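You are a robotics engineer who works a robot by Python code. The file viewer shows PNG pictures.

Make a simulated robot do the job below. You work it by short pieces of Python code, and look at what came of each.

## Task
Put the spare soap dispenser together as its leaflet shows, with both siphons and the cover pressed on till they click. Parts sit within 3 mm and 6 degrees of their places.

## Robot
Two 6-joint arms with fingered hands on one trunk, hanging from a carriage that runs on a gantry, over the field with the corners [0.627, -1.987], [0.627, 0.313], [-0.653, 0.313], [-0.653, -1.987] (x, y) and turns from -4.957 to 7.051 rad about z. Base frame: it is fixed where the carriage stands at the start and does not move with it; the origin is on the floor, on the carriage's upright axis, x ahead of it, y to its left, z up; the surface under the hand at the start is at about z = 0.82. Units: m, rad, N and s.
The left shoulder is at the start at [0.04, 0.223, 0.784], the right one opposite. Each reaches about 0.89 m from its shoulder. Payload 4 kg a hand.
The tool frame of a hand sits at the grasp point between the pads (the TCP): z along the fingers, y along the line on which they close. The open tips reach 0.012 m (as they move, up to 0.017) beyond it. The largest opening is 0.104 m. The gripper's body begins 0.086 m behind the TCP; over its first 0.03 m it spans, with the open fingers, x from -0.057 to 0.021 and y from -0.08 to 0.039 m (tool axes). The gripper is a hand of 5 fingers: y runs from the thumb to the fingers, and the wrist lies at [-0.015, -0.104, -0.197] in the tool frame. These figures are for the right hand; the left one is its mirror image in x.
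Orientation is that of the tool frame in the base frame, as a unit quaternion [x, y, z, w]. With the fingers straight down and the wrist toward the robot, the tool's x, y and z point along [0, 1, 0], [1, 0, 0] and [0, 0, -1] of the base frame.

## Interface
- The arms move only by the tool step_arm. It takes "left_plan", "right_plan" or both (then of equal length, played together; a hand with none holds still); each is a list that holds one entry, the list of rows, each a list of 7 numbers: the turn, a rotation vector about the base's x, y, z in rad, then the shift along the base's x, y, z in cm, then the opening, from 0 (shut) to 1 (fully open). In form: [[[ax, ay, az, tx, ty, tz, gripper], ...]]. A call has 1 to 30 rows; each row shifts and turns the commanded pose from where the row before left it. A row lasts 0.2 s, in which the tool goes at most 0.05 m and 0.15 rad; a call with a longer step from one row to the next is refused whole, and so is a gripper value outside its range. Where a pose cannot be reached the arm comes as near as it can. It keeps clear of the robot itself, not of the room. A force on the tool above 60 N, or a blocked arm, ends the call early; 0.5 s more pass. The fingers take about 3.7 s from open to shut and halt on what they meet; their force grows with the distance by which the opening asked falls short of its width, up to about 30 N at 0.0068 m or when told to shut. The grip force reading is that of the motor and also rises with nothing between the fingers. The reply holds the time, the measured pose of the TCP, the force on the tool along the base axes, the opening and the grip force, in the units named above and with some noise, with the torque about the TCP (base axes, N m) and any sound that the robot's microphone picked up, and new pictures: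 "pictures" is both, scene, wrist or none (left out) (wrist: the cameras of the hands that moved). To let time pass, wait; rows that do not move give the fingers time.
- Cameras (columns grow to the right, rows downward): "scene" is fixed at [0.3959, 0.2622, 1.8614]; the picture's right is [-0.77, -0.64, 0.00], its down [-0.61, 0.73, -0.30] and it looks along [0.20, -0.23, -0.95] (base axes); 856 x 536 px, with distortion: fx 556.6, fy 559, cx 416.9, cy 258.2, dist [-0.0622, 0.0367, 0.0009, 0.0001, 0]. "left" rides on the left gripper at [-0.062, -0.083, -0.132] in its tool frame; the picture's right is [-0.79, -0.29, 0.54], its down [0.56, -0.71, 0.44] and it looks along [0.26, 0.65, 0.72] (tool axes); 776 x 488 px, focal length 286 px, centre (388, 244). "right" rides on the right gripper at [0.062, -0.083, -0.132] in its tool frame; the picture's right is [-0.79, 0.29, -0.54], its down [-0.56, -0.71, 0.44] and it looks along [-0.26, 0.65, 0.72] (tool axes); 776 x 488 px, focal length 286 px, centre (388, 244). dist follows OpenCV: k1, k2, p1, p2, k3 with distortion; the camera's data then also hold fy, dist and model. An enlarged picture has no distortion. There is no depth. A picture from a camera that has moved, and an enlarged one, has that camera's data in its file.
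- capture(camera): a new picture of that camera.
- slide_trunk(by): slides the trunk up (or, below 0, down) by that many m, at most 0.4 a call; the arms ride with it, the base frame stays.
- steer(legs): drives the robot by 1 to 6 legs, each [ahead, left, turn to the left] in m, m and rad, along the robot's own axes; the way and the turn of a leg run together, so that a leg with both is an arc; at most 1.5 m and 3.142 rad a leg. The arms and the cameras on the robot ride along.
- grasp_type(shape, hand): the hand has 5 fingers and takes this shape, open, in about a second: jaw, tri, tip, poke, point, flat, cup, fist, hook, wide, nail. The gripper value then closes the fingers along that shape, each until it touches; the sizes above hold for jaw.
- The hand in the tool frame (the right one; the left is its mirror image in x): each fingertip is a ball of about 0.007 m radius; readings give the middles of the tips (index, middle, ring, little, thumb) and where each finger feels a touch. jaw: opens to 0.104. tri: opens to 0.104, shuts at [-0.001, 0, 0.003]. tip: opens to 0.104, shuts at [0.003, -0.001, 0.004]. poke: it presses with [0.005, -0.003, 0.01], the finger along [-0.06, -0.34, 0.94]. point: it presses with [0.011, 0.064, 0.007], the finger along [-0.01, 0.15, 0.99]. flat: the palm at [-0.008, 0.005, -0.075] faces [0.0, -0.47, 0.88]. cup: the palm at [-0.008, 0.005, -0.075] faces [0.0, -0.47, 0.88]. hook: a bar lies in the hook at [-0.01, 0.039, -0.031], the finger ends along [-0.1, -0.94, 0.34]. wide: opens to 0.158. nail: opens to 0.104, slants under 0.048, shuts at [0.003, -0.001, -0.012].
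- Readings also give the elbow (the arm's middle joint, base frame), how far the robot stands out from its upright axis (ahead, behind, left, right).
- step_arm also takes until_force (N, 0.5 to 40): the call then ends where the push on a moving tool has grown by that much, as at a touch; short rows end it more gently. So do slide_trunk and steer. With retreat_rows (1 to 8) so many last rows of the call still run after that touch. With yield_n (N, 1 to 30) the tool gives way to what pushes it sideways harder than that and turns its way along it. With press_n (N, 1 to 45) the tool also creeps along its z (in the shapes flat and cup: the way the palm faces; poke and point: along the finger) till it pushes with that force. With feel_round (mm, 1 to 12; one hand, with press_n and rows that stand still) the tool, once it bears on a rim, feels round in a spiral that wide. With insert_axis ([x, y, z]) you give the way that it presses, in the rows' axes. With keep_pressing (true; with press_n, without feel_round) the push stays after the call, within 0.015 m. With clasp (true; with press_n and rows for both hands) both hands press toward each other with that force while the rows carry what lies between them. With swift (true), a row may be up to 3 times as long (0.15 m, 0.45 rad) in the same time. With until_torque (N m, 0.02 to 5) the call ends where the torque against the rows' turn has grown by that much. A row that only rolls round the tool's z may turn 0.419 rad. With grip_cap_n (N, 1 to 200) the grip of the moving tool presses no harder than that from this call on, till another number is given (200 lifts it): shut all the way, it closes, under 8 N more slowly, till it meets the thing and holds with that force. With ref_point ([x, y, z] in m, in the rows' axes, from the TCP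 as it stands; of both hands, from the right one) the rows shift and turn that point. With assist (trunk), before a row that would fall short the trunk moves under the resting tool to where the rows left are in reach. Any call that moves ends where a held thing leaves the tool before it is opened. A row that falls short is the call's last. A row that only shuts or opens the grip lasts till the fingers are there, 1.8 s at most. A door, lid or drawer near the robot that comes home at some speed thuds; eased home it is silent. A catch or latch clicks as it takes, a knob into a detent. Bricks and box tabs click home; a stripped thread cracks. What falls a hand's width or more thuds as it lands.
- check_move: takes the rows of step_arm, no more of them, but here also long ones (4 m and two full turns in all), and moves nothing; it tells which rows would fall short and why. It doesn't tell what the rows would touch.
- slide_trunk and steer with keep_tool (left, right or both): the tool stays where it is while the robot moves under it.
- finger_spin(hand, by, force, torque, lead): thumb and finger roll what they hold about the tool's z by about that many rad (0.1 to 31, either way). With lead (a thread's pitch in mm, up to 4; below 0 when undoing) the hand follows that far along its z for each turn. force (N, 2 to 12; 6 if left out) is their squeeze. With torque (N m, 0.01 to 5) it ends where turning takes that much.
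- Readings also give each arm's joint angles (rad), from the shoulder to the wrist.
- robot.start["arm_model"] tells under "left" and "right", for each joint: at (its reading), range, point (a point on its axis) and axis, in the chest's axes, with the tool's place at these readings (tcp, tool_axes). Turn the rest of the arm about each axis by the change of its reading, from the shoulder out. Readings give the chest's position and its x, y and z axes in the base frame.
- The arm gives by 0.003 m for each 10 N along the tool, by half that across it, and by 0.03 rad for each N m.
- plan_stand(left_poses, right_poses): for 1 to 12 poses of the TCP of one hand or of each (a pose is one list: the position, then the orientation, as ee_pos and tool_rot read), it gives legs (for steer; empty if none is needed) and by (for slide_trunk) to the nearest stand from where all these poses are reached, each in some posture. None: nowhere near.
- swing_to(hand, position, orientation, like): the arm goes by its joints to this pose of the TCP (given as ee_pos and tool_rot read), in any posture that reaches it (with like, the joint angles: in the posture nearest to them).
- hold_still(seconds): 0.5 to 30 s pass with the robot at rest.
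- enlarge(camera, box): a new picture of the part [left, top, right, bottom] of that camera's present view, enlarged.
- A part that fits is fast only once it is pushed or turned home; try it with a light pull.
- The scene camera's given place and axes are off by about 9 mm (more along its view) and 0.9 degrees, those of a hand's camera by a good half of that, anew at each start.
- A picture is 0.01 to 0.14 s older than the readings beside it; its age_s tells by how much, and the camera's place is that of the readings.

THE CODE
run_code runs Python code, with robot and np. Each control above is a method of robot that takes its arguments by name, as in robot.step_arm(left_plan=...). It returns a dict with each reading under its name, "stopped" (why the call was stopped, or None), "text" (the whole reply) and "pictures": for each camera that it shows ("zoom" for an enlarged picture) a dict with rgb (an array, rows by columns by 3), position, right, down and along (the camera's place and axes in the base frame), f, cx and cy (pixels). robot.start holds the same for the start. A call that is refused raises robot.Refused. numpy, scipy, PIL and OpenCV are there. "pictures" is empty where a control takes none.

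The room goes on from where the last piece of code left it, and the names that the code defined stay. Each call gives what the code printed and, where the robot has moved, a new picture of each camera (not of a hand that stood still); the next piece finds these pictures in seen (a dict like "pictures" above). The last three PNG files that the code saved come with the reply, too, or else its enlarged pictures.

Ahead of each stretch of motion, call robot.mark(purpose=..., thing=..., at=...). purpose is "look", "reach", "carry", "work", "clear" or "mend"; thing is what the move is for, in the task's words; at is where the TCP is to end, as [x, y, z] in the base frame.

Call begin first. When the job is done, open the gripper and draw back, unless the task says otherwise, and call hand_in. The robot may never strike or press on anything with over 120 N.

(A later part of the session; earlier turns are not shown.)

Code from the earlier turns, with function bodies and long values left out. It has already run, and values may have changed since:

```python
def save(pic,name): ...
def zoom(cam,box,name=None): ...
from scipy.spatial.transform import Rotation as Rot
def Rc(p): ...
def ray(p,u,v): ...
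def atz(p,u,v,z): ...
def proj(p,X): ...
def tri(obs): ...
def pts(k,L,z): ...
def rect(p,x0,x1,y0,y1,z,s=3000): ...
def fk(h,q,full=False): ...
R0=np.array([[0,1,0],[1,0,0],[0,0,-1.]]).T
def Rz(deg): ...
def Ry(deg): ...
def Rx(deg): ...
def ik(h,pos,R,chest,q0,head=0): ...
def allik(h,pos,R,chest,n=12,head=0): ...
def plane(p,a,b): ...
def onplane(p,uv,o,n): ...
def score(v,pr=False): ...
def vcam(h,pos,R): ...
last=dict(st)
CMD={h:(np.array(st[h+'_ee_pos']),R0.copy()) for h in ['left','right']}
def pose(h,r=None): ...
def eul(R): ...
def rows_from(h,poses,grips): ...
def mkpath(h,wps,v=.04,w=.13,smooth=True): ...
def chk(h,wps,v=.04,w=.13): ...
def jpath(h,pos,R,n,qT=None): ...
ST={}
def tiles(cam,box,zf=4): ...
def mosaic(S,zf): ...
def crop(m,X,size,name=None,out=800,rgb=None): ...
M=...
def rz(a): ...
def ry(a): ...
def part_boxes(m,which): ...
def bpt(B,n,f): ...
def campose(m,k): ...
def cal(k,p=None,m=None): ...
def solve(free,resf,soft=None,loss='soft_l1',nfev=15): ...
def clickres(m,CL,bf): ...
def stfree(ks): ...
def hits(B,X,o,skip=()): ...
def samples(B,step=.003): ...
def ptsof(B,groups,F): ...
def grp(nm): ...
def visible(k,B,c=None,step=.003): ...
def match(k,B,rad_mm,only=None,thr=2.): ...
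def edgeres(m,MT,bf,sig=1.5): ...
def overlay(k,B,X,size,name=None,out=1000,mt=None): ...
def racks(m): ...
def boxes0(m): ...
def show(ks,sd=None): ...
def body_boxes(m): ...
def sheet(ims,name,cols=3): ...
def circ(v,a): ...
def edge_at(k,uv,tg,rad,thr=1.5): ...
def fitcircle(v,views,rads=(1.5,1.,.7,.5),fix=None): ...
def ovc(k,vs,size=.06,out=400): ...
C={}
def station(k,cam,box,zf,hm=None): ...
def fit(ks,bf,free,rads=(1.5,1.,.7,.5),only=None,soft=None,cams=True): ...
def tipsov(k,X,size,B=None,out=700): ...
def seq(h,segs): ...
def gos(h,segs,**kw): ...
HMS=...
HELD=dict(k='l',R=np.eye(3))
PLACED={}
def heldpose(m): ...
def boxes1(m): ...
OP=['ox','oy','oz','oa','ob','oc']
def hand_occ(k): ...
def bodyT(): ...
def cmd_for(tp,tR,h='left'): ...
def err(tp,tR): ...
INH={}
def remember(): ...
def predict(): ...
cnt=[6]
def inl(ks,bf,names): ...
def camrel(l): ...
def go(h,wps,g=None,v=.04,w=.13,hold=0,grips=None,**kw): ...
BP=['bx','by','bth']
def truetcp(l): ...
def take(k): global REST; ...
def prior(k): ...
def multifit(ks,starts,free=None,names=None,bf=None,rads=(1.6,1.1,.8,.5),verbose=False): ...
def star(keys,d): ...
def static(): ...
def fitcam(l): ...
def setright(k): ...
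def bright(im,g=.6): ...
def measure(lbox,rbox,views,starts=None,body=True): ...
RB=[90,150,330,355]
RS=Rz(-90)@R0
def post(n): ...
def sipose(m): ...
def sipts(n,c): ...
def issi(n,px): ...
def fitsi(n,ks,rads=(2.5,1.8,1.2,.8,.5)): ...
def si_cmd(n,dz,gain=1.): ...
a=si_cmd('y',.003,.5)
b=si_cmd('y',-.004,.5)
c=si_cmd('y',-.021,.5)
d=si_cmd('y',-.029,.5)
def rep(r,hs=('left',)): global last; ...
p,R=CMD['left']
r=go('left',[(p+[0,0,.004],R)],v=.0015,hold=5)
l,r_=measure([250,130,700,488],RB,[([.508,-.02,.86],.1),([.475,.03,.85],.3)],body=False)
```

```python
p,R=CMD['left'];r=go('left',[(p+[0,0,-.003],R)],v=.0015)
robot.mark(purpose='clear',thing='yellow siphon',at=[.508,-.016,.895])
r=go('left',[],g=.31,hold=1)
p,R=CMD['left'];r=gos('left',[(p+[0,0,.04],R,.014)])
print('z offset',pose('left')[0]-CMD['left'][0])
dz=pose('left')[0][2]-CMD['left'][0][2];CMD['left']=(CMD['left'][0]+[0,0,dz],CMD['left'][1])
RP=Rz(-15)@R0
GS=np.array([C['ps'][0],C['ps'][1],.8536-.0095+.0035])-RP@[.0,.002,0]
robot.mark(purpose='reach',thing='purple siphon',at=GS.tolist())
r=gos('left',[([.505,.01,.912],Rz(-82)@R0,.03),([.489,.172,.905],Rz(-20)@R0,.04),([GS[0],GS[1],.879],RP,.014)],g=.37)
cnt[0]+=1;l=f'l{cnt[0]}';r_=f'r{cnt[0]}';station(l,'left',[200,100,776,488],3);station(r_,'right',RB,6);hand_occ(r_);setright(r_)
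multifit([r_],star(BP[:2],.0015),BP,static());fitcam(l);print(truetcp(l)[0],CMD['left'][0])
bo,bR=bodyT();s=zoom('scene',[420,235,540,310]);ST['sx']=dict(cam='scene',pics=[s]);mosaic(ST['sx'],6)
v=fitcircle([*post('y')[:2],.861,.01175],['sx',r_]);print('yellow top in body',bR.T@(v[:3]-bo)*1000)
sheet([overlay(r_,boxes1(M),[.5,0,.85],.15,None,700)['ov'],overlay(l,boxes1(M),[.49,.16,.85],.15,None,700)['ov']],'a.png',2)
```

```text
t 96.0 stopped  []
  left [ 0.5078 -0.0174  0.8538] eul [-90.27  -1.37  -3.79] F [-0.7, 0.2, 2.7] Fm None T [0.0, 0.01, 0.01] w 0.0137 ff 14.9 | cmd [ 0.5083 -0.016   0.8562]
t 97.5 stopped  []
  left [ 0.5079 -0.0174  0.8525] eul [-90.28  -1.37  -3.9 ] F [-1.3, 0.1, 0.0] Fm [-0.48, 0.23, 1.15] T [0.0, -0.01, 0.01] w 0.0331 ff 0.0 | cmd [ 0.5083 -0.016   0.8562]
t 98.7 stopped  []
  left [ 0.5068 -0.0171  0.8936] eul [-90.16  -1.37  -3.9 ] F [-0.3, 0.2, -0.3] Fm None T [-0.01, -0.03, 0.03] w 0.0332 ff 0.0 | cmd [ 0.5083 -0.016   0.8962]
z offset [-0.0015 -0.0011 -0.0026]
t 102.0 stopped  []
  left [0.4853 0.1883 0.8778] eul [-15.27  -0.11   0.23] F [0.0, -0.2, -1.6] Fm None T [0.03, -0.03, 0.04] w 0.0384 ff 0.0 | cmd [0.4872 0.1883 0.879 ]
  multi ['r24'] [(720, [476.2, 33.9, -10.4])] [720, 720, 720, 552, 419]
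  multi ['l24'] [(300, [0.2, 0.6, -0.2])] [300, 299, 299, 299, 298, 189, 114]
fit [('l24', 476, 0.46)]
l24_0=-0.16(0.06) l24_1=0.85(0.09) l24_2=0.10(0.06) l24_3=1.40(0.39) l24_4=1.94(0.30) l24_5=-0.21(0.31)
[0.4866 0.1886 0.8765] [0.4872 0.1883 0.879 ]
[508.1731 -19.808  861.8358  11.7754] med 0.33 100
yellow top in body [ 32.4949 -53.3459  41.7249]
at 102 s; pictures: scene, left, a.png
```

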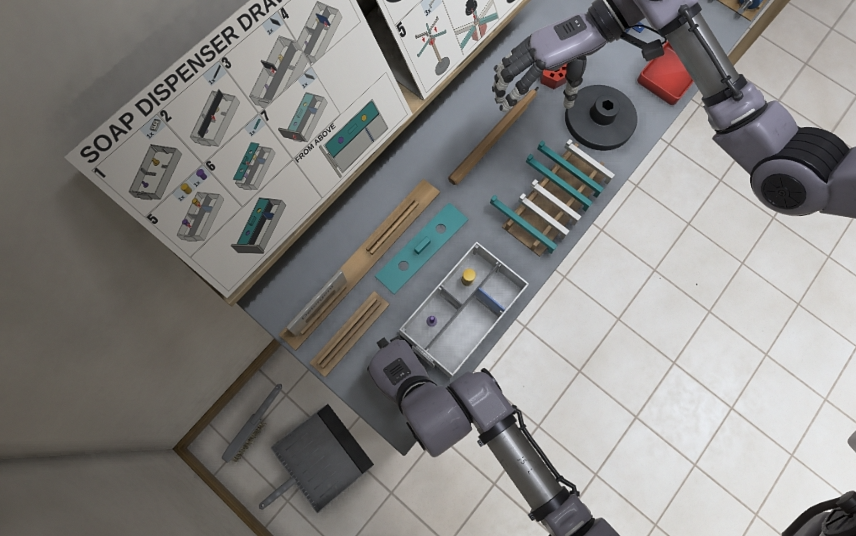

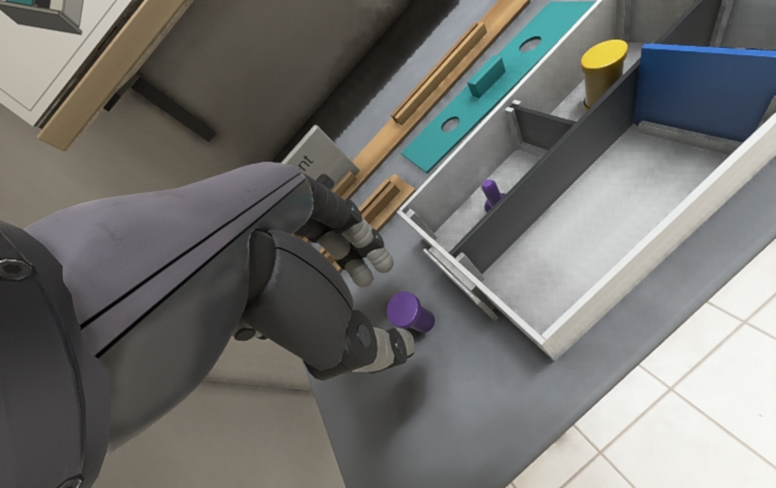

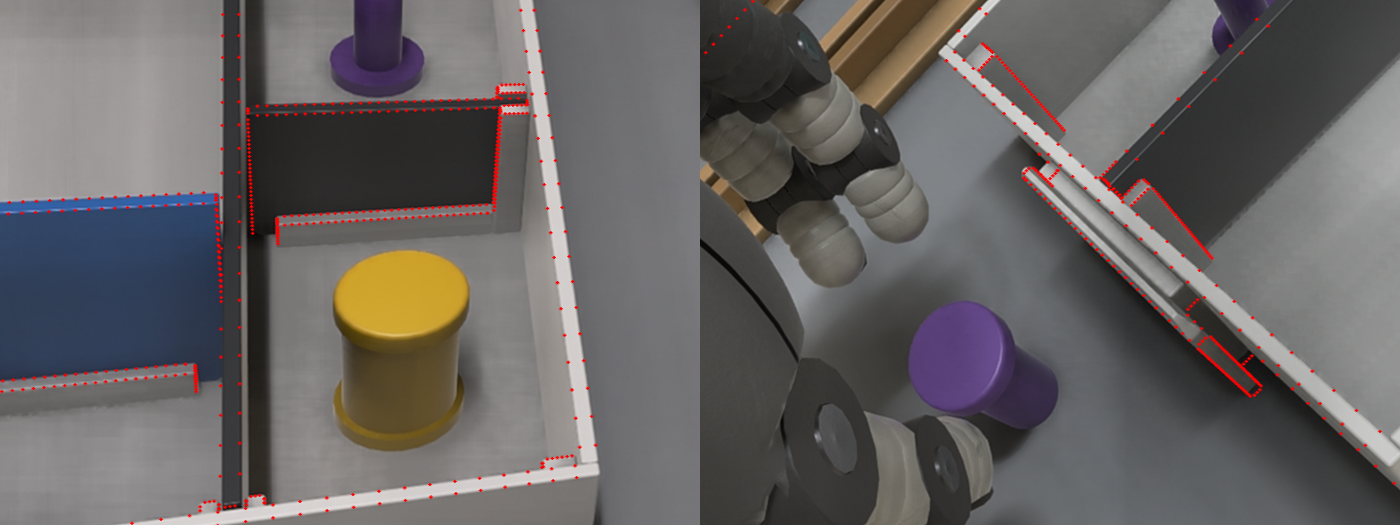

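```python
CMD['left']=(CMD['left'][0]+[-.0005,0,-.002],CMD['left'][1])
r=go('left',[(GS,RP)],v=.01)
r=go('left',[],g=0.,hold=3,grip_cap_n=15);print(r['left_fingertips'],r['left_touch'])
zoom('left',[330,230,480,370],'b.png')
assert sum(t is not None for t in r['left_touch'])>=3
RS2=Rx(-3)@RS;TP=post('p')+[-.0002,.003,.034]
robot.mark(purpose='carry',thing='purple siphon',at=(TP-[0,0,.034]).tolist())
r=gos('left',[(GS+[0,0,.02],RP,.008),(GS+[0,-.004,.06],Rz(-35)@R0,.02),(TP+[-.002,.012,.022],RS2,.03),(TP+[0,0,.014],RS2,.016),(TP,RS2,.007)]);print(r['left_touch'])
LB=[250,60,720,488]
l,r_=measure(LB,RB,[([.508,.087,.87],.1)])
p,R=truetcp(l);M.update(zip(OP,[*(p+R@[.0,.002,.026]),0,0,0]));fitsi('p',[l,r_])
```

```text
t 103.0 stopped  []
  left [0.4856 0.1881 0.8472] eul [-15.27  -0.13   0.39] F [0.6, 0.9, -0.5] Fm None T [0.0, 0.0, -0.01] w 0.0384 ff 0.1 | cmd [0.4872 0.1883 0.8476]
t 105.4 stopped  []
  left [0.4856 0.1881 0.8473] eul [-15.27  -0.13   0.39] F [0.6, -0.4, -1.0] Fm [-0.06, -0.01, 0.05] T [-0.01, 0.0, 0.03] w 0.0088 ff 9.8 | cmd [0.4872 0.1883 0.8476]
[[-0.0074, 0.0161, 0.0036], [0.01, 0.0072, 0.0015], [0.0267, -0.0062, -0.0628], [0.0414, -0.0089, -0.0679], [-0.0003, -0.0092, 0.0027]] [[-0.005, 0.0128, 0.0014], [0.0051, 0.0072, -0.0009], None, None, [-0.0021, -0.0041, 0.0013]]
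t 109.2 stopped  []
  left [0.5091 0.0889 0.8894] eul [-90.23   0.01  -2.98] F [0.2, 1.2, 0.0] Fm None T [-0.01, 0.03, -0.01] w 0.0085 ff 9.9 | cmd [0.5092 0.0896 0.8889]
[[-0.0051, 0.0127, 0.0023], [0.0046, 0.0088, -0.0002], None, None, [-0.0018, -0.0043, 0.0016]]
  multi ['r25'] [(674, [476.1, 33.9, -10.6])] [674, 674, 673, 673, 501]
  multi ['l25'] [(372, [-0.4, 0.7, 0.3])] [372, 372, 372, 372, 372, 252, 91]
fit [('l25', 562, 0.47)]
l25_0=-0.65(0.08) l25_1=0.83(0.06) l25_2=0.28(0.03) l25_3=0.59(0.25) l25_4=1.24(0.33) l25_5=0.32(0.22)
true tcp [0.509  0.0895 0.8896] cmd [0.5092 0.0896 0.8889]
ox=506.18(0.08) oy=84.76(0.09) oz=867.34(0.07) oa=4.42(5.75) ob=32.55(4.06)
46 0.16 bottom - post top [-3.0345 -1.8855 12.4336] tilt [0.2534 1.865 ]
at 109 s; pictures: scene, left, b.png, a.png
```

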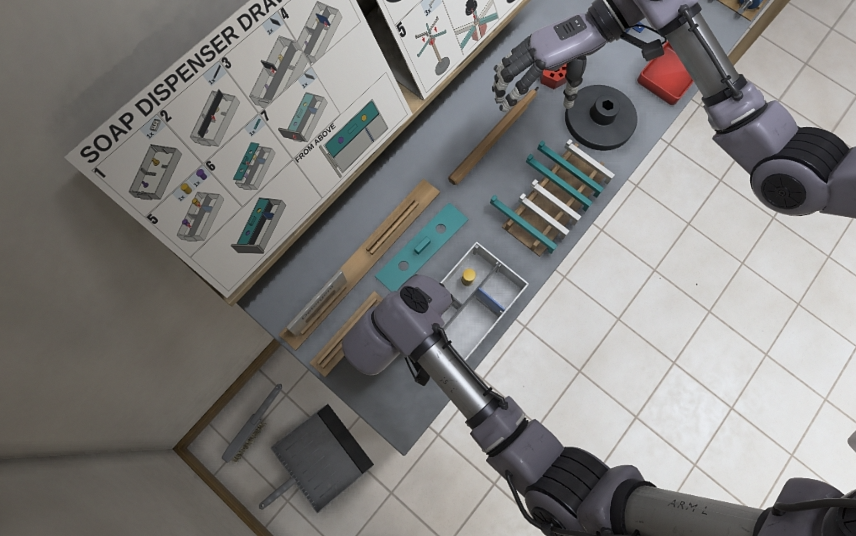

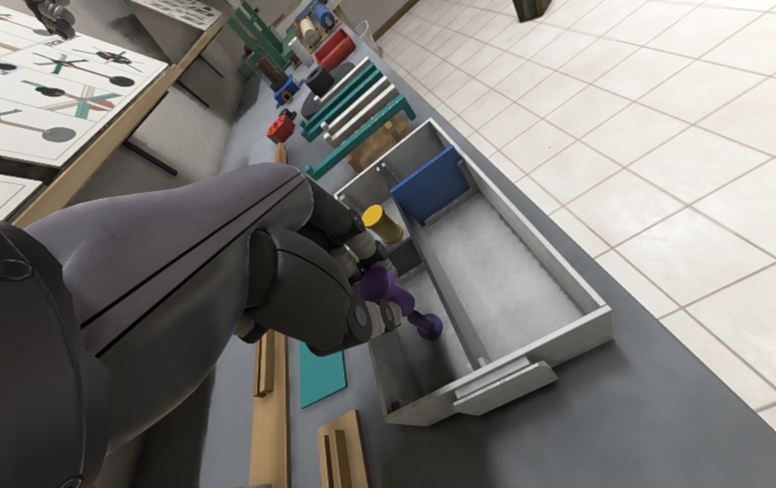

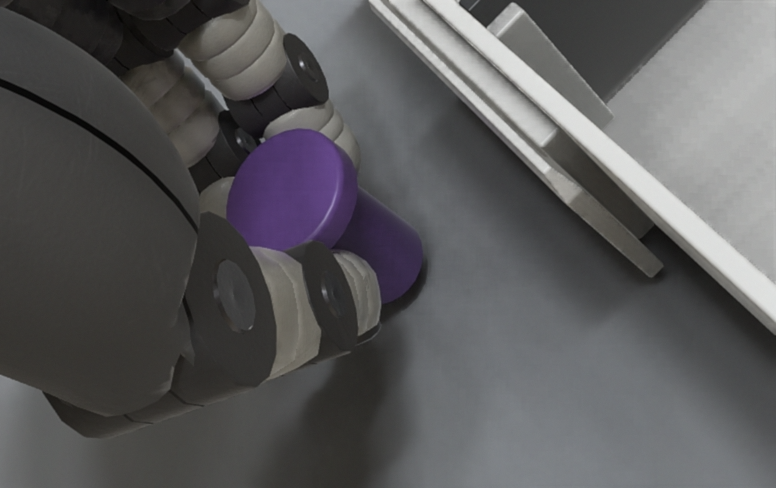

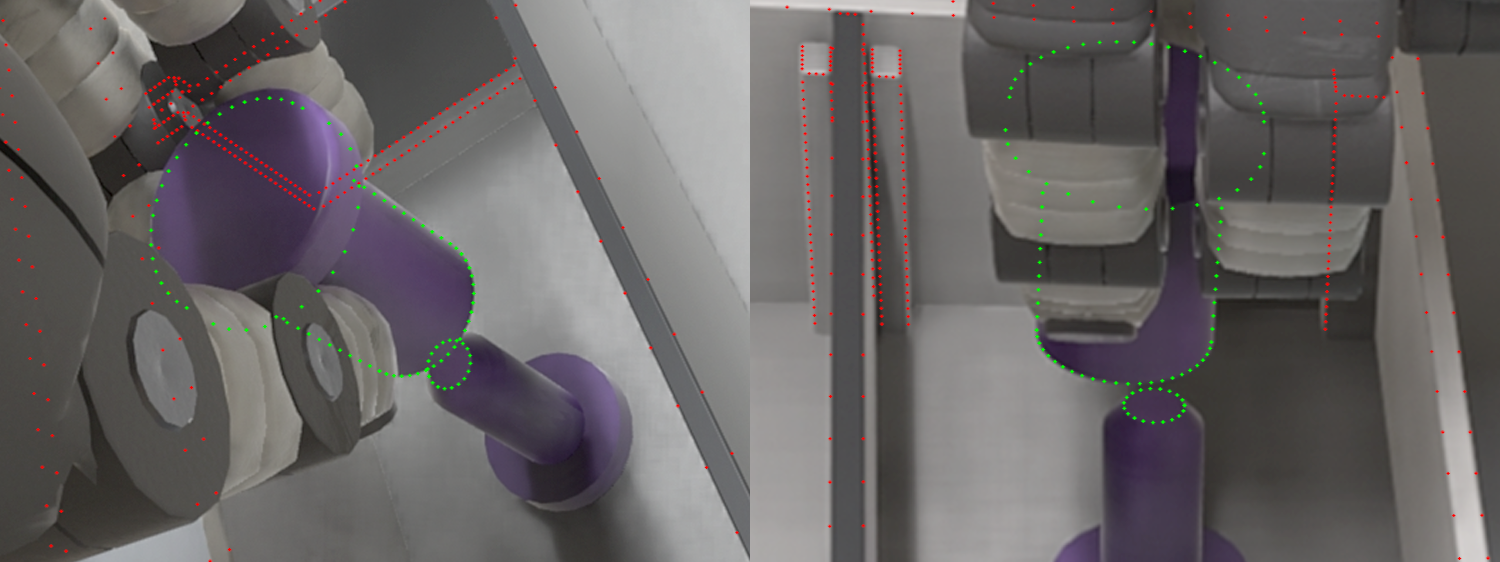

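```python
M['oa']=.045;fitsi('p',[l,r_],rads=(1.5,1.,.7,.5))
```

```text
ox=506.23(0.08) oy=84.89(0.09) oz=867.47(0.07) oa=41.16(5.18) ob=5.78(3.03)
61 0.28 bottom - post top [-2.98   -1.7529 12.5592] tilt [2.3586 0.3309]
at 109 s; pictures: a.png
```

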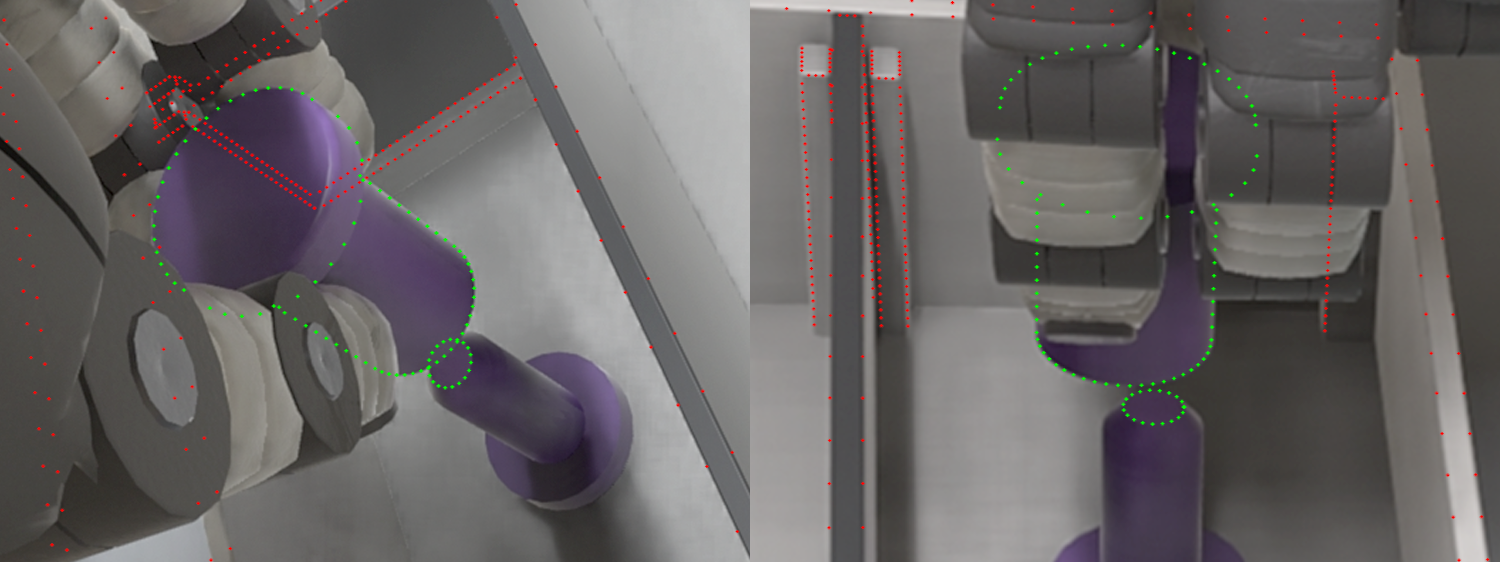

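```python
p6,R6=truetcp('l6');a=si_cmd('p',.003,.7);b=si_cmd('p',-.004,.7);c=si_cmd('p',-.021,.7);d=si_cmd('p',-.0265,.7);print(d[0],eul(d[1]))
for n,ul,ur in [('mcp',(640,685),(318,418)),('ip',(748,660),(437,540)),('ipip',(644,375),(658,501)),('idip',(741,497),(612,583))]:
    X,e=tri([(cal('l6'),*ul),(cal('r6'),*ur)]);t=R6.T@(X-p6);print(n,t,e,'seated',d[0]+d[1]@t)
print('disc radius',70*np.linalg.norm(X-cal('r6')['position'])/cal('r6')['f']*.8)
```

```text
[0.512  0.0923 0.8499] [-90.0241  -0.33    -5.3586]
mcp [-0.0123 -0.0301 -0.0499] [0.2578 0.2578] seated [0.4993 0.1269 0.8966]
ip [-0.0099 -0.0151 -0.019 ] [0.053 0.053] seated [0.502  0.109  0.8673]
ipip [-0.0165  0.0217 -0.0354] [0.1269 0.1269] seated [0.4952 0.074  0.8871]
idip [-0.014   0.0136 -0.0114] [0.0304 0.0304] seated [0.4979 0.0797 0.8624]
disc radius 0.01432365385275686
at 109 s; pictures: none, as the robot has not moved
```

```python
d=si_cmd('p',-.0305,.7)
r=gos('left',[(*a,.0035),(*b,.002),(*c,.004),(*d,.0015)],until_force=6);print(r['left_touch'])
zoom('left',[330,230,480,370],'a.png');zoom('right',[140,195,270,277],'b.png')
```

```text
t 113.7 stopped stopped in row 19 (left hand): the force on the tool changed by as much as was asked; the  ['heard: snap']
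  left [0.5117 0.092  0.8491] eul [-90.01  -0.23  -5.27] F [-0.9, -0.5, 1.9] Fm None T [0.0, 0.04, -0.02] w 0.0071 ff 15.1 | cmd [0.512  0.0923 0.8491]
[[-0.0045, 0.0121, 0.0027], [0.0051, 0.0075, -0.0031], None, None, [-0.0009, -0.0023, 0.0023]]
at 114 s; pictures: scene, left, a.png, b.png
```

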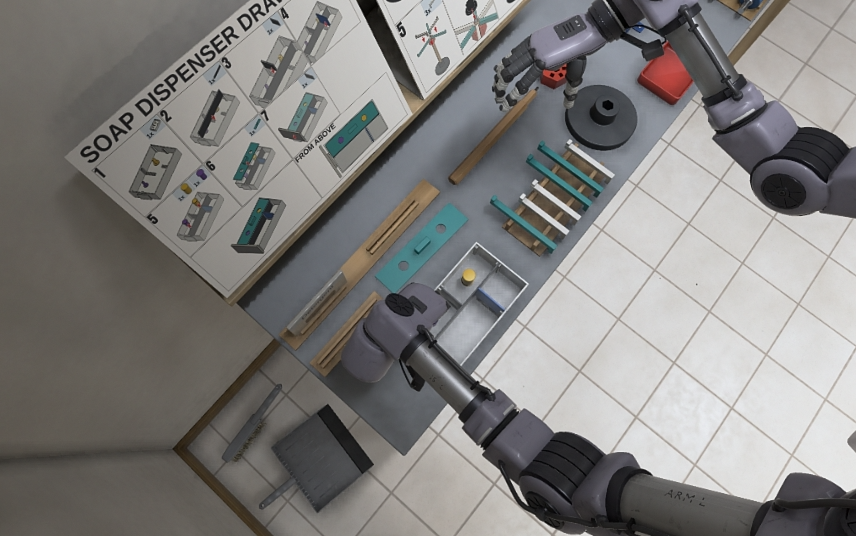

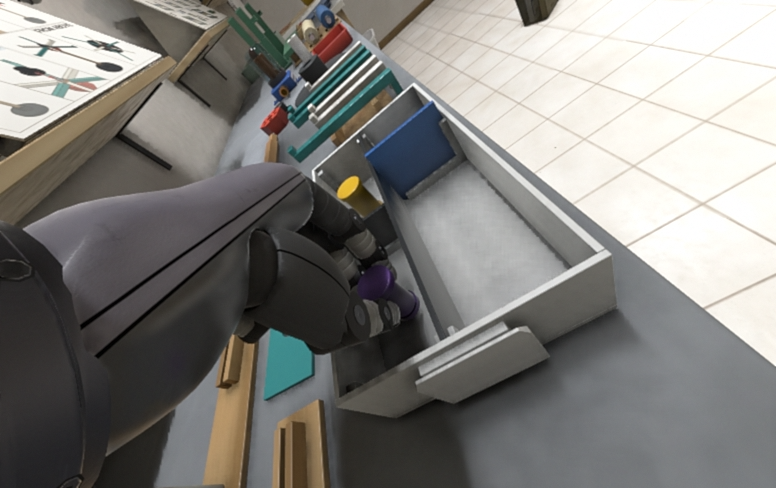

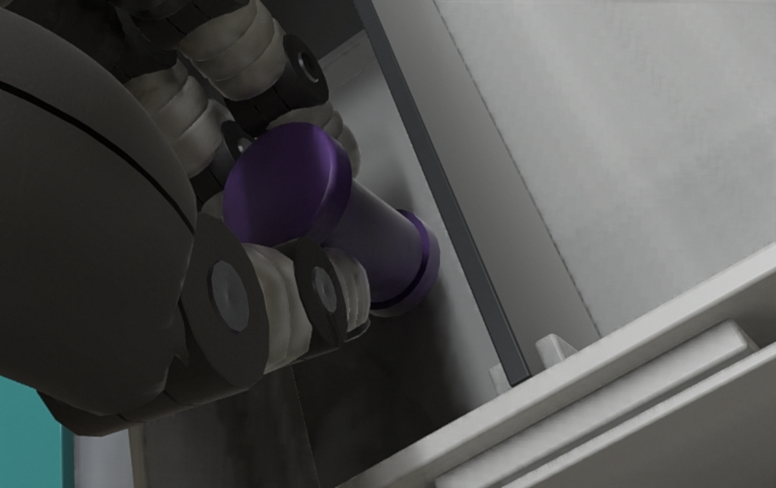

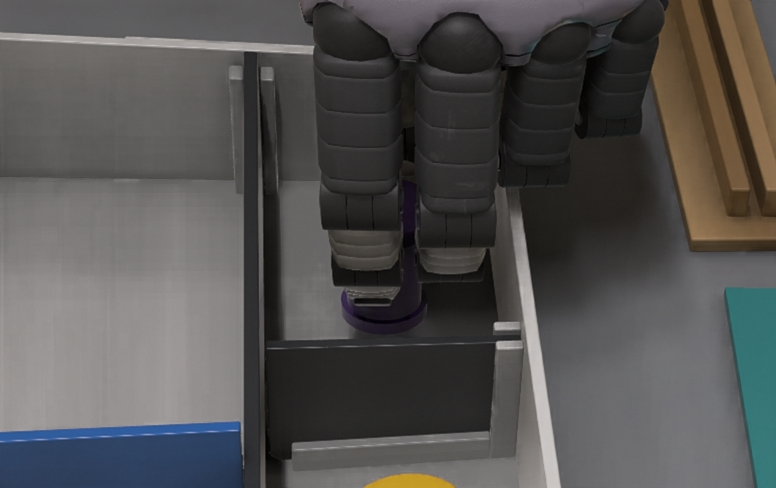

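```python
robot.mark(purpose='work',thing='purple siphon',at=CMD['left'][0].tolist())
p,R=CMD['left'];r=go('left',[(p+[0,0,.0028],R)],v=.0015,hold=4)
zoom('right',[140,195,270,277],'b.png')
```

```text
t 114.9 stopped  []
  left [0.5117 0.0918 0.852 ] eul [-90.14  -0.45  -5.39] F [-0.1, 0.1, -2.2] Fm [-0.14, 0.25, -2.06] T [0.04, 0.0, -0.06] w 0.0065 ff 14.9 | cmd [0.512  0.0923 0.8519]
at 115 s; pictures: scene, b.png
```

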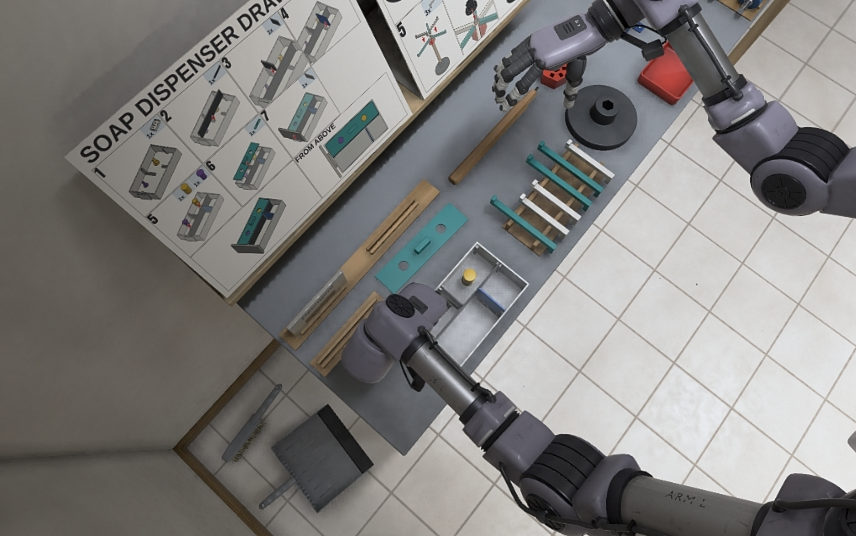

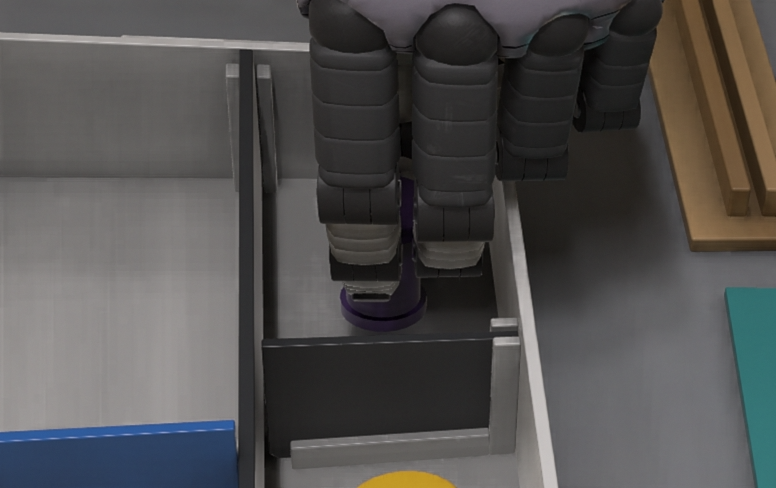

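```python
p,R=CMD['left'];r=go('left',[(p+[0,0,-.002],R)],v=.002)
robot.mark(purpose='clear',thing='purple siphon',at=[.511,.09,.892])
r=go('left',[],g=.35,hold=1)
p,R=CMD['left'];r=gos('left',[(p+[-.002,-.004,.008],R,.014),(p+[-.002,-.004,.042],R,.017)])
RC=Rz(np.degrees(M['cth'])-6.5)@Ry(-4)@R0
GC=np.array([M['cx']-.0005,M['cy']-.001,.8378])
robot.mark(purpose='reach',thing='cover',at=GC.tolist())
segs=[([.525,.075,.908],Rz(-80)@R0,.03),([.606,-.005,.90],Rz(-6)@RC,.04),([GC[0],GC[1],.868],RC,.014)]
r=gos('left',segs,g=.26);print(r['left_fingertips'])
cnt[0]+=1;l=f'l{cnt[0]}';r_=f'r{cnt[0]}';station(l,'left',[150,100,776,488],3);station(r_,'right',RB,6);hand_occ(r_);setright(r_)
multifit([r_],star(BP[:2],.0015)+star(['bth'],.015),BP,static());fitcam(l);print(truetcp(l)[0],CMD['left'][0])
bo,bR=bodyT()
sheet([overlay(r_,boxes1(M),[.54,0.03,.85],.25,None,800)['ov'],overlay(l,boxes1(M),[.6,0,.84],.25,None,800)['ov']],'a.png',2)
for n in 'yp':
    v=fitcircle([*post(n)[:2],.8618,.01175],[r_],fix=[1]);print(n,'top in body',bR.T@(v[:3]-bo)*1000)
```

```text
t 115.4 stopped  []
  left [0.5112 0.0916 0.8499] eul [-90.14  -0.45  -5.39] F [-0.1, 0.0, -1.1] Fm None T [0.03, 0.07, -0.03] w 0.0065 ff 15.4 | cmd [0.512  0.0923 0.8499]
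t 117.1 stopped  []
  left [0.5115 0.0914 0.8501] eul [-90.03  -0.57  -5.5 ] F [0.4, -0.4, 1.5] Fm [-0.05, 0.31, -0.67] T [-0.02, 0.01, 0.01] w 0.0398 ff 0.1 | cmd [0.512  0.0923 0.8499]
t 118.2 stopped  []
  left [0.5093 0.088  0.8926] eul [-90.03  -0.69  -5.39] F [-0.8, -0.1, -0.8] Fm None T [0.0, -0.01, -0.01] w 0.038 ff 0.0 | cmd [0.51   0.0883 0.8919]
t 121.5 stopped  []
  left [ 0.6164 -0.0182  0.8709] eul [-10.18  -4.08  -0.77] F [1.1, 0.0, -0.3] Fm None T [-0.04, 0.0, -0.01] w 0.0264 ff 0.1 | cmd [ 0.6173 -0.0157  0.868 ]
[[-0.006, 0.0199, 0.0037], [0.0093, 0.02, 0.0037], [0.0256, -0.0068, -0.0561], [0.0419, -0.0101, -0.062], [0.0003, -0.0204, 0.0031]]
  multi ['r26'] [(455, [475.0, 33.6, -4.8])] [455, 454, 454, 454, 451, 373, 310, 279]
  multi ['l26'] [(164, [1.6, 0.3, 0.5])] [164, 164, 164, 104, 84, 84, 42]
fit [('l26', 209, 0.21)]
l26_0=1.68(0.12) l26_1=0.52(0.08) l26_2=0.41(0.06) l26_3=1.29(0.42) l26_4=-0.10(0.54) l26_5=-0.16(0.36)
[ 0.6172 -0.0181  0.8685] [ 0.6173 -0.0157  0.868 ]
[507.312  -19.6405 861.5067  11.8892] med 0.19 52
y top in body [ 32.539  -53.1002  41.3958]
[507.7544  86.5582 861.4919  11.8029] med 0.17 52
p top in body [32.4698 53.0995 41.381 ]
at 121 s; pictures: scene, left, a.png
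```

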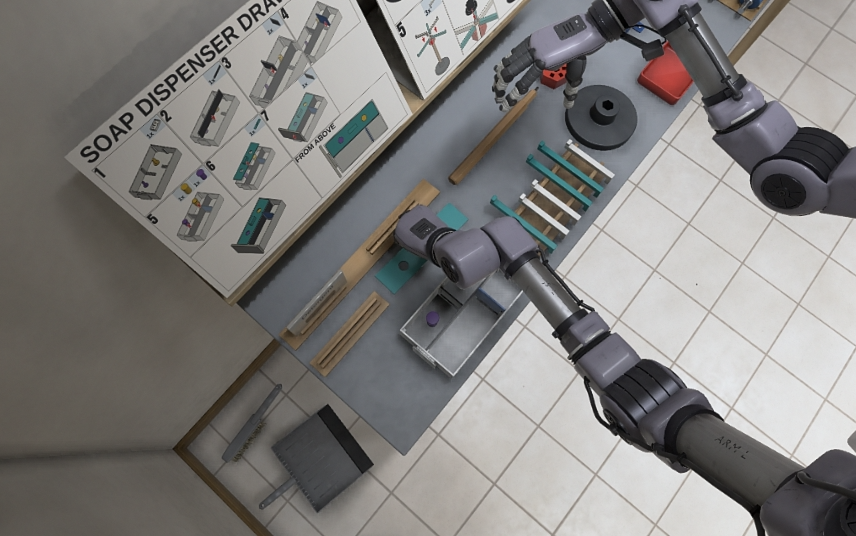

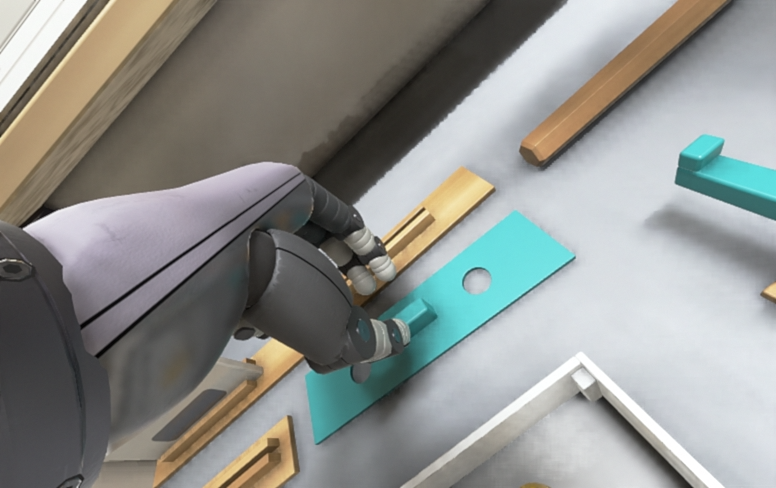

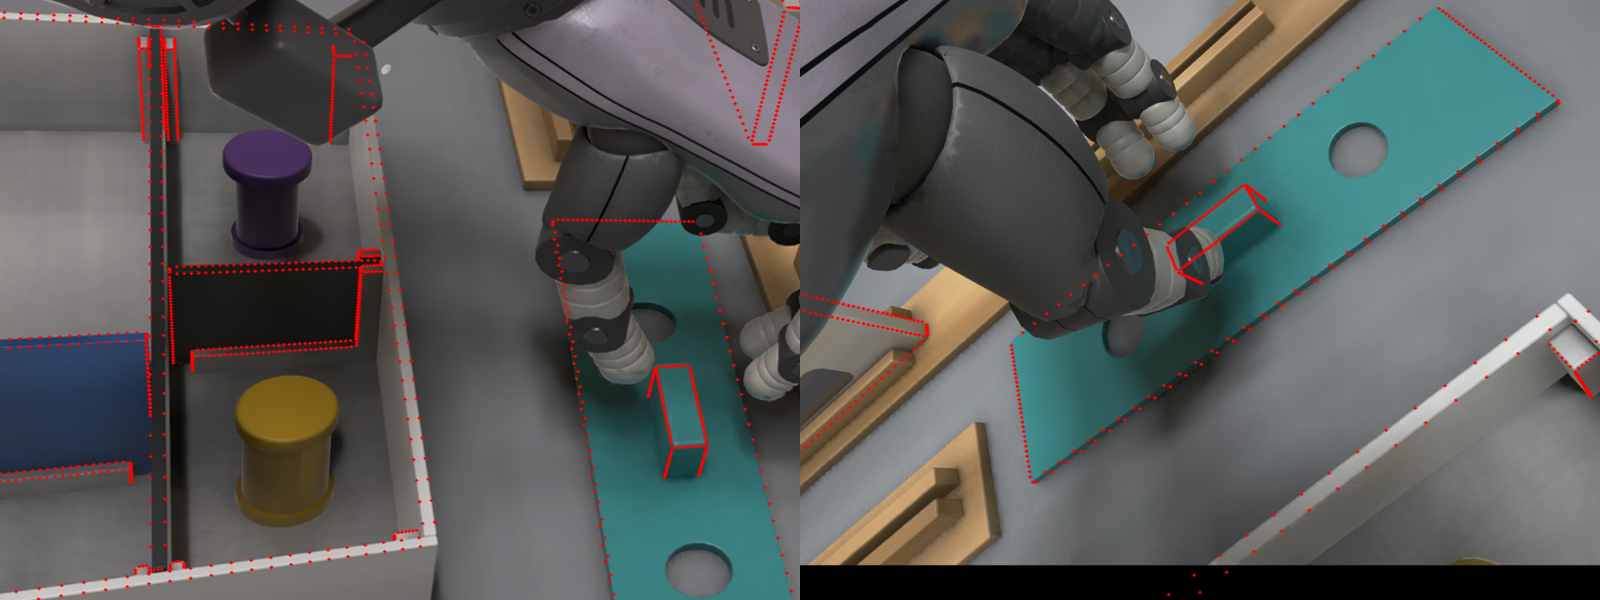

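```python
CMD['left']=(CMD['left'][0]+[0,-.0018,.0005],CMD['left'][1])
r=gos('left',[(GC+[0,0,.008],RC,.011),(GC,RC,.004)],g=.22)
r=go('left',[],g=0.,hold=3,grip_cap_n=20);print(r['left_fingertips'],r['left_touch'])
zoom('left',[300,220,500,370],'a.png');zoom('right',[220,240,350,322],'b.png')
```

```text
t 123.0 stopped  []
  left [ 0.6185 -0.0135  0.8375] eul [-10.25  -4.08  -0.77] F [-0.2, 1.4, 0.7] Fm None T [-0.02, 0.03, 0.01] w 0.0235 ff 0.0 | cmd [ 0.6173 -0.0157  0.8378]
t 124.8 stopped  []
  left [ 0.6181 -0.014   0.8362] eul [-10.34  -4.01  -0.69] F [0.4, -0.2, 0.3] Fm [-0.02, 0.03, 1.26] T [-0.02, -0.01, 0.0] w 0.006 ff 19.5 | cmd [ 0.6173 -0.0157  0.8378]
[[-0.0048, 0.0098, 0.004], [0.0099, 0.0078, 0.0042], [0.0267, -0.0071, -0.0635], [0.0423, -0.009, -0.0671], [0.0003, -0.0125, 0.001]] [[-0.0073, 0.006, 0.0034], [0.0092, 0.0043, 0.0021], None, None, [0.0002, -0.0066, 0.003]]
at 125 s; pictures: scene, left, a.png, b.png
```

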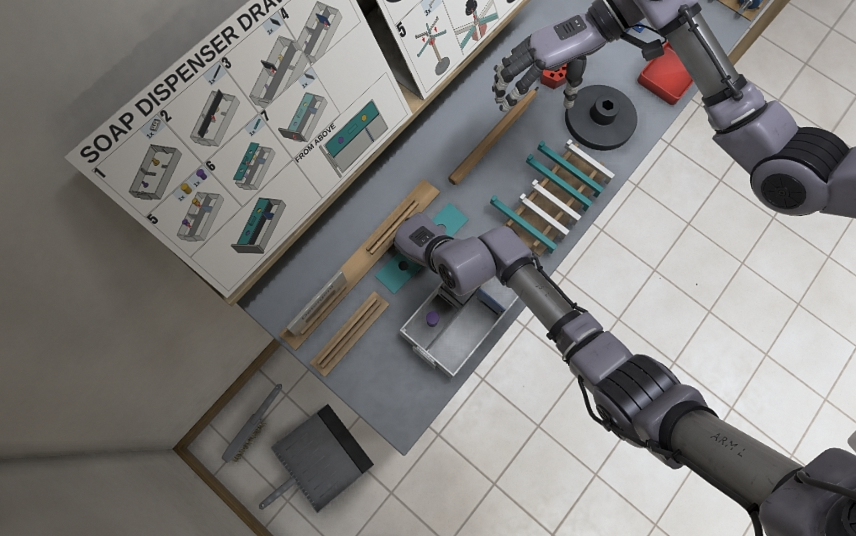

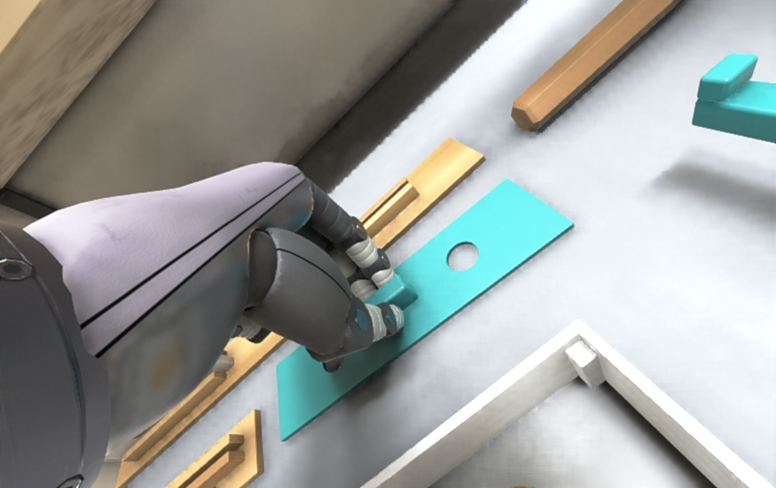

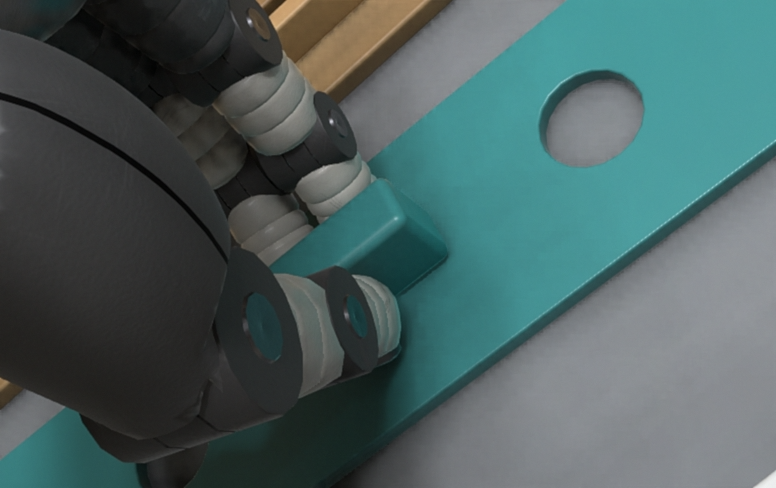

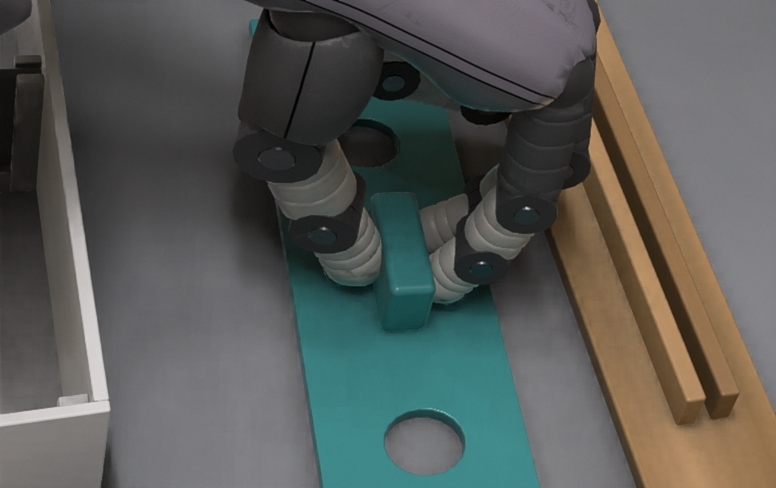

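```python
take('c');TC=np.array([.0325,0,.0438]);bo,bR=bodyT();RC2=rz(M['bth']-M['cth'])@RC
T2=bo+bR@TC+[-.0005,-.0012,.0177+.019]
robot.mark(purpose='carry',thing='cover',at=(T2-[0,0,.019]).tolist())
r=gos('left',[(GC+[0,0,.016],RC,.008),(GC+[-.008,.004,.06],RC,.02),([.57,.008,.912],RC2,.025),(T2+[.012,-.004,.006],RC2,.025),(T2,RC2,.008)]);print(r['left_touch'])
LB=[220,140,720,488]
l,r_=measure(LB,RB,[([.508,.02,.88],.28)],starts=star(OP[:3],.002)+star(['oa','ob','oc'],.03)[1:]);err(TC,np.eye(3))
```

```text
in hand [-0.8119 -1.3498 16.0332] [0.2041 4.0643 6.9149]
t 127.6 stopped  []
  left [0.5062 0.0334 0.8997] eul [-6.84 -4.19 -0.58] F [0.0, 1.0, -1.2] Fm None T [0.0, 0.03, -0.03] w 0.006 ff 19.8 | cmd [0.507  0.0323 0.9006]
[[-0.0064, 0.0063, 0.0044], [0.0092, 0.0027, 0.0032], None, None, [0.0011, -0.0064, 0.0024]]
  multi ['r27'] [(321, [475.5, 33.6, -4.5])] [321, 321, 320, 319, 265]
  multi ['l27'] [(194, [0.2, -0.0, -0.8])] [194, 193, 193, 190, 113, 113, 63]
fit [('l27', 372, 0.69)]
l27_0=0.20(0.08) l27_1=0.06(0.08) l27_2=-0.89(0.05) l27_3=0.42(0.40) l27_4=-0.12(0.38) l27_5=-0.24(0.28)
  multi ['l27', 'r27'] [(168, [506.4, 33.1, 884.1, 13.4, 10.2, -10.6])] [168, 168, 168, 168, 168, 168, 131, 93, 92, 77, 74, 63, 62]
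fit [('l27', 497, 0.58), ('r27', 572, 0.44)]
ox=506.66(0.16) oy=33.91(0.27) oz=884.11(0.04) oa=13.48(0.42) ob=9.82(1.39) oc=-10.33(0.72) bx=475.77(0.16) by=34.47(0.28) bth=-4.28(0.65) l27_0=-0.49(0.25) l27_1=0.45(0.21) l27_2=-0.57(0.15) l27_3=0.64(0.53) l27_4=-0.43(0.47) l27_5=-0.44(0.49) r27_0=0.27(0.33) r27_1=0.44(0.33) r27_2=0.12(0.38) r27_3=-0.37(0.51) r27_4=-0.00(0.61) r27_5=-0.86(0.53)
in hand [ 0.5796 -0.7494 15.5742] [1.0402 4.8281 6.1972]
true tcp [0.5067 0.0334 0.9003] cmd [0.507  0.0323 0.9006]
ERR mm [-1.6  -0.43 20.2 ] deg [ 0.77  0.56 -0.35]
at 128 s; pictures: scene, left, a.png
```

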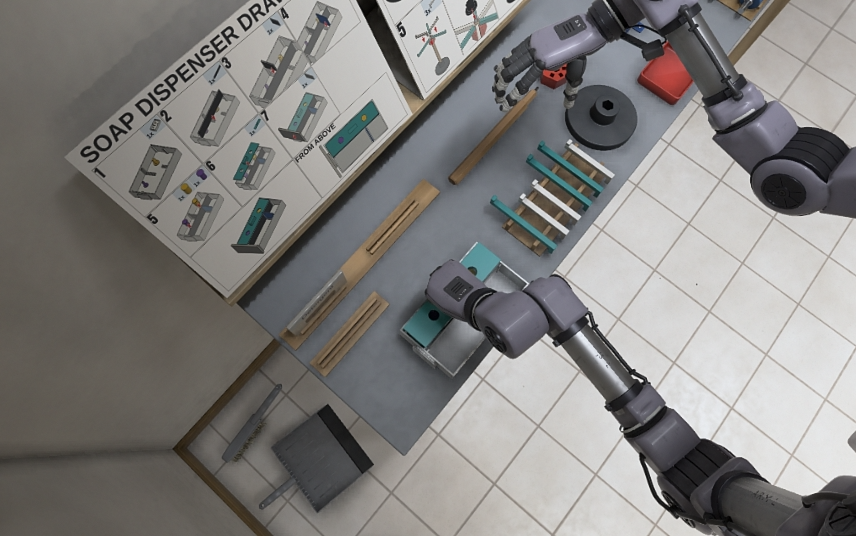

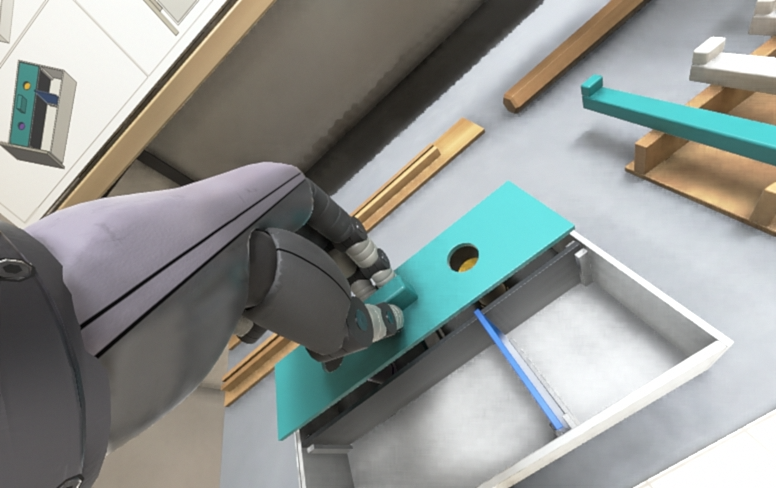

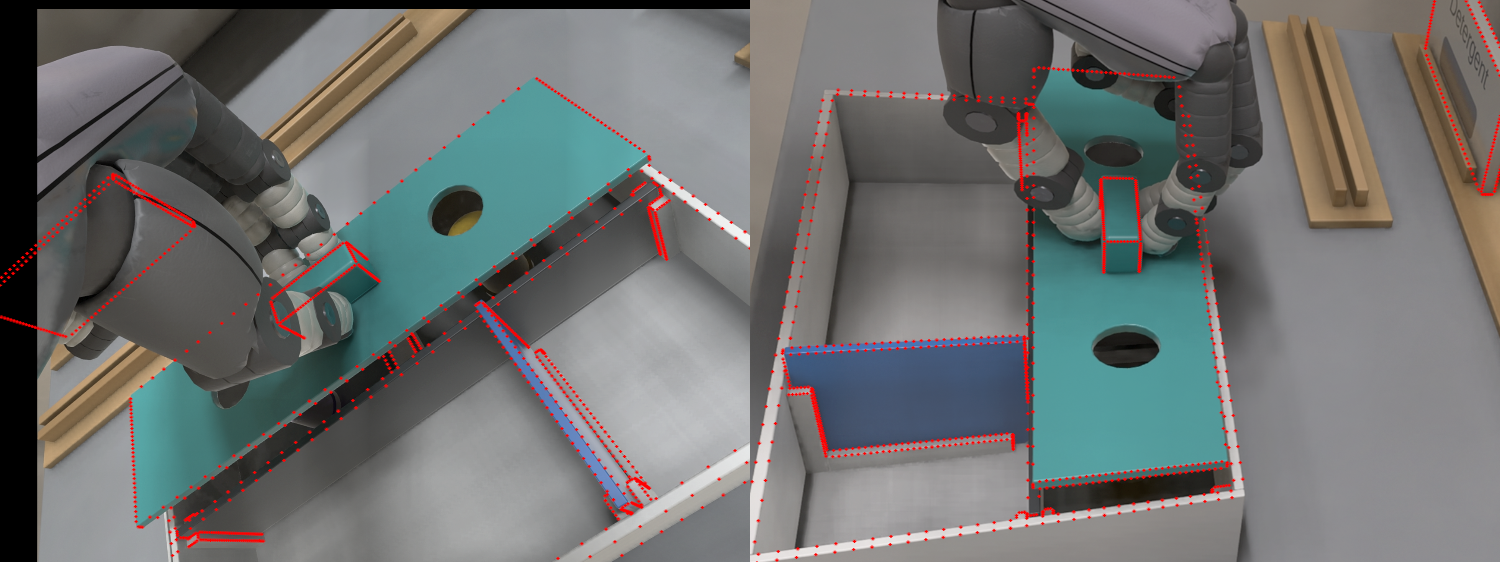

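```python
tg1=cmd_for(TC+[0,0,.016],np.eye(3));tg2=cmd_for(TC+[0,0,.0078],np.eye(3))
def static(): 
    names=list(part_boxes(M,HELD['k'])) if HELD['k'] else []
    return [n for n in boxes1(M) if n not in names and n[0] not in 't_' and n not in PLACED]
def measure(lbox,rbox,views,starts=None,body=True):
    cnt[0]+=1;l,r_=f'l{cnt[0]}',f'r{cnt[0]}'
    station(l,'left',lbox,4,[HMS]);station(r_,'right',rbox,6);hand_occ(r_);setright(r_)
    if HELD['k']: predict()
    if body: multifit([r_],star(BP[:2],.0015),BP,static())
    fitcam(l)
    if HELD['k']:
        if 'cam' in INH:
            o,R=campose(M,l);M.update(zip(OP,[*(o+R@INH['cam'][0]),*Rot.from_matrix(R@INH['cam'][1]@HELD['R'].T).as_rotvec()]))
        multifit([l,r_],starts or [{}])
        fit([l,r_],boxes1,OP+BP+stfree([l]),(.7,.5),cams=False,only=static()+list(part_boxes(M,HELD['k'])));remember();INH['cam']=camrel(l)
    print('true tcp',truetcp(l)[0],'cmd',CMD['left'][0])
    B=boxes1(M);sheet([bright(overlay(k,B,X,size,None,750)['ov'],.8) for X,size in views for k in (l,r_)],'a.png',2)
    return l,r_
r=gos('left',[(*tg1,.003),(*tg2,.004)])
VC=[([.508,-.06,.87],.12),([.5,.1,.87],.16)]
l,r_=measure(LB,RB,VC);err(TC,np.eye(3))
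```

```text
t 128.8 stopped  []
  left [0.5083 0.034  0.8885] eul [-6.54 -4.73 -1.16] F [-0.3, 0.4, 0.6] Fm None T [0.02, -0.02, 0.0] w 0.006 ff 19.7 | cmd [0.5085 0.0329 0.8882]
  multi ['r28'] [(267, [475.2, 33.6, -4.6])] [267, 267, 267, 211, 206]
  multi ['l28'] [(136, [0.8, 0.6, -0.1])] [136, 134, 134, 123, 89, 67, 64]
fit [('l28', 236, 0.58)]
l28_0=0.81(0.10) l28_1=0.71(0.08) l28_2=-0.15(0.05) l28_3=0.69(0.42) l28_4=0.20(0.44) l28_5=0.48(0.37)
  multi ['l28', 'r28'] [(164, [507.8, 33.4, 871.3, 2.3, 1.1, -2.0])] [164]
fit [('l28', 365, 0.42), ('r28', 457, 0.39)]
ox=507.78(0.03) oy=33.39(0.03) oz=871.32(0.04) oa=2.21(0.42) ob=0.79(1.39) oc=-2.08(0.44) bx=475.19(0.02) by=33.65(0.02) bth=-4.38(0.26) l28_0=0.75(0.09) l28_1=0.77(0.08) l28_2=-0.17(0.05) l28_3=1.10(0.43) l28_4=0.35(0.43) l28_5=0.34(0.34)
in hand [-0.4804 -1.891  17.0888] [1.0111 4.8401 6.3667]
true tcp [0.5077 0.0331 0.8875] cmd [0.5085 0.0329 0.8882]
ERR mm [ 0.09 -0.12  7.41] deg [0.13 0.05 0.13]
at 129 s; pictures: scene, left, a.png
```

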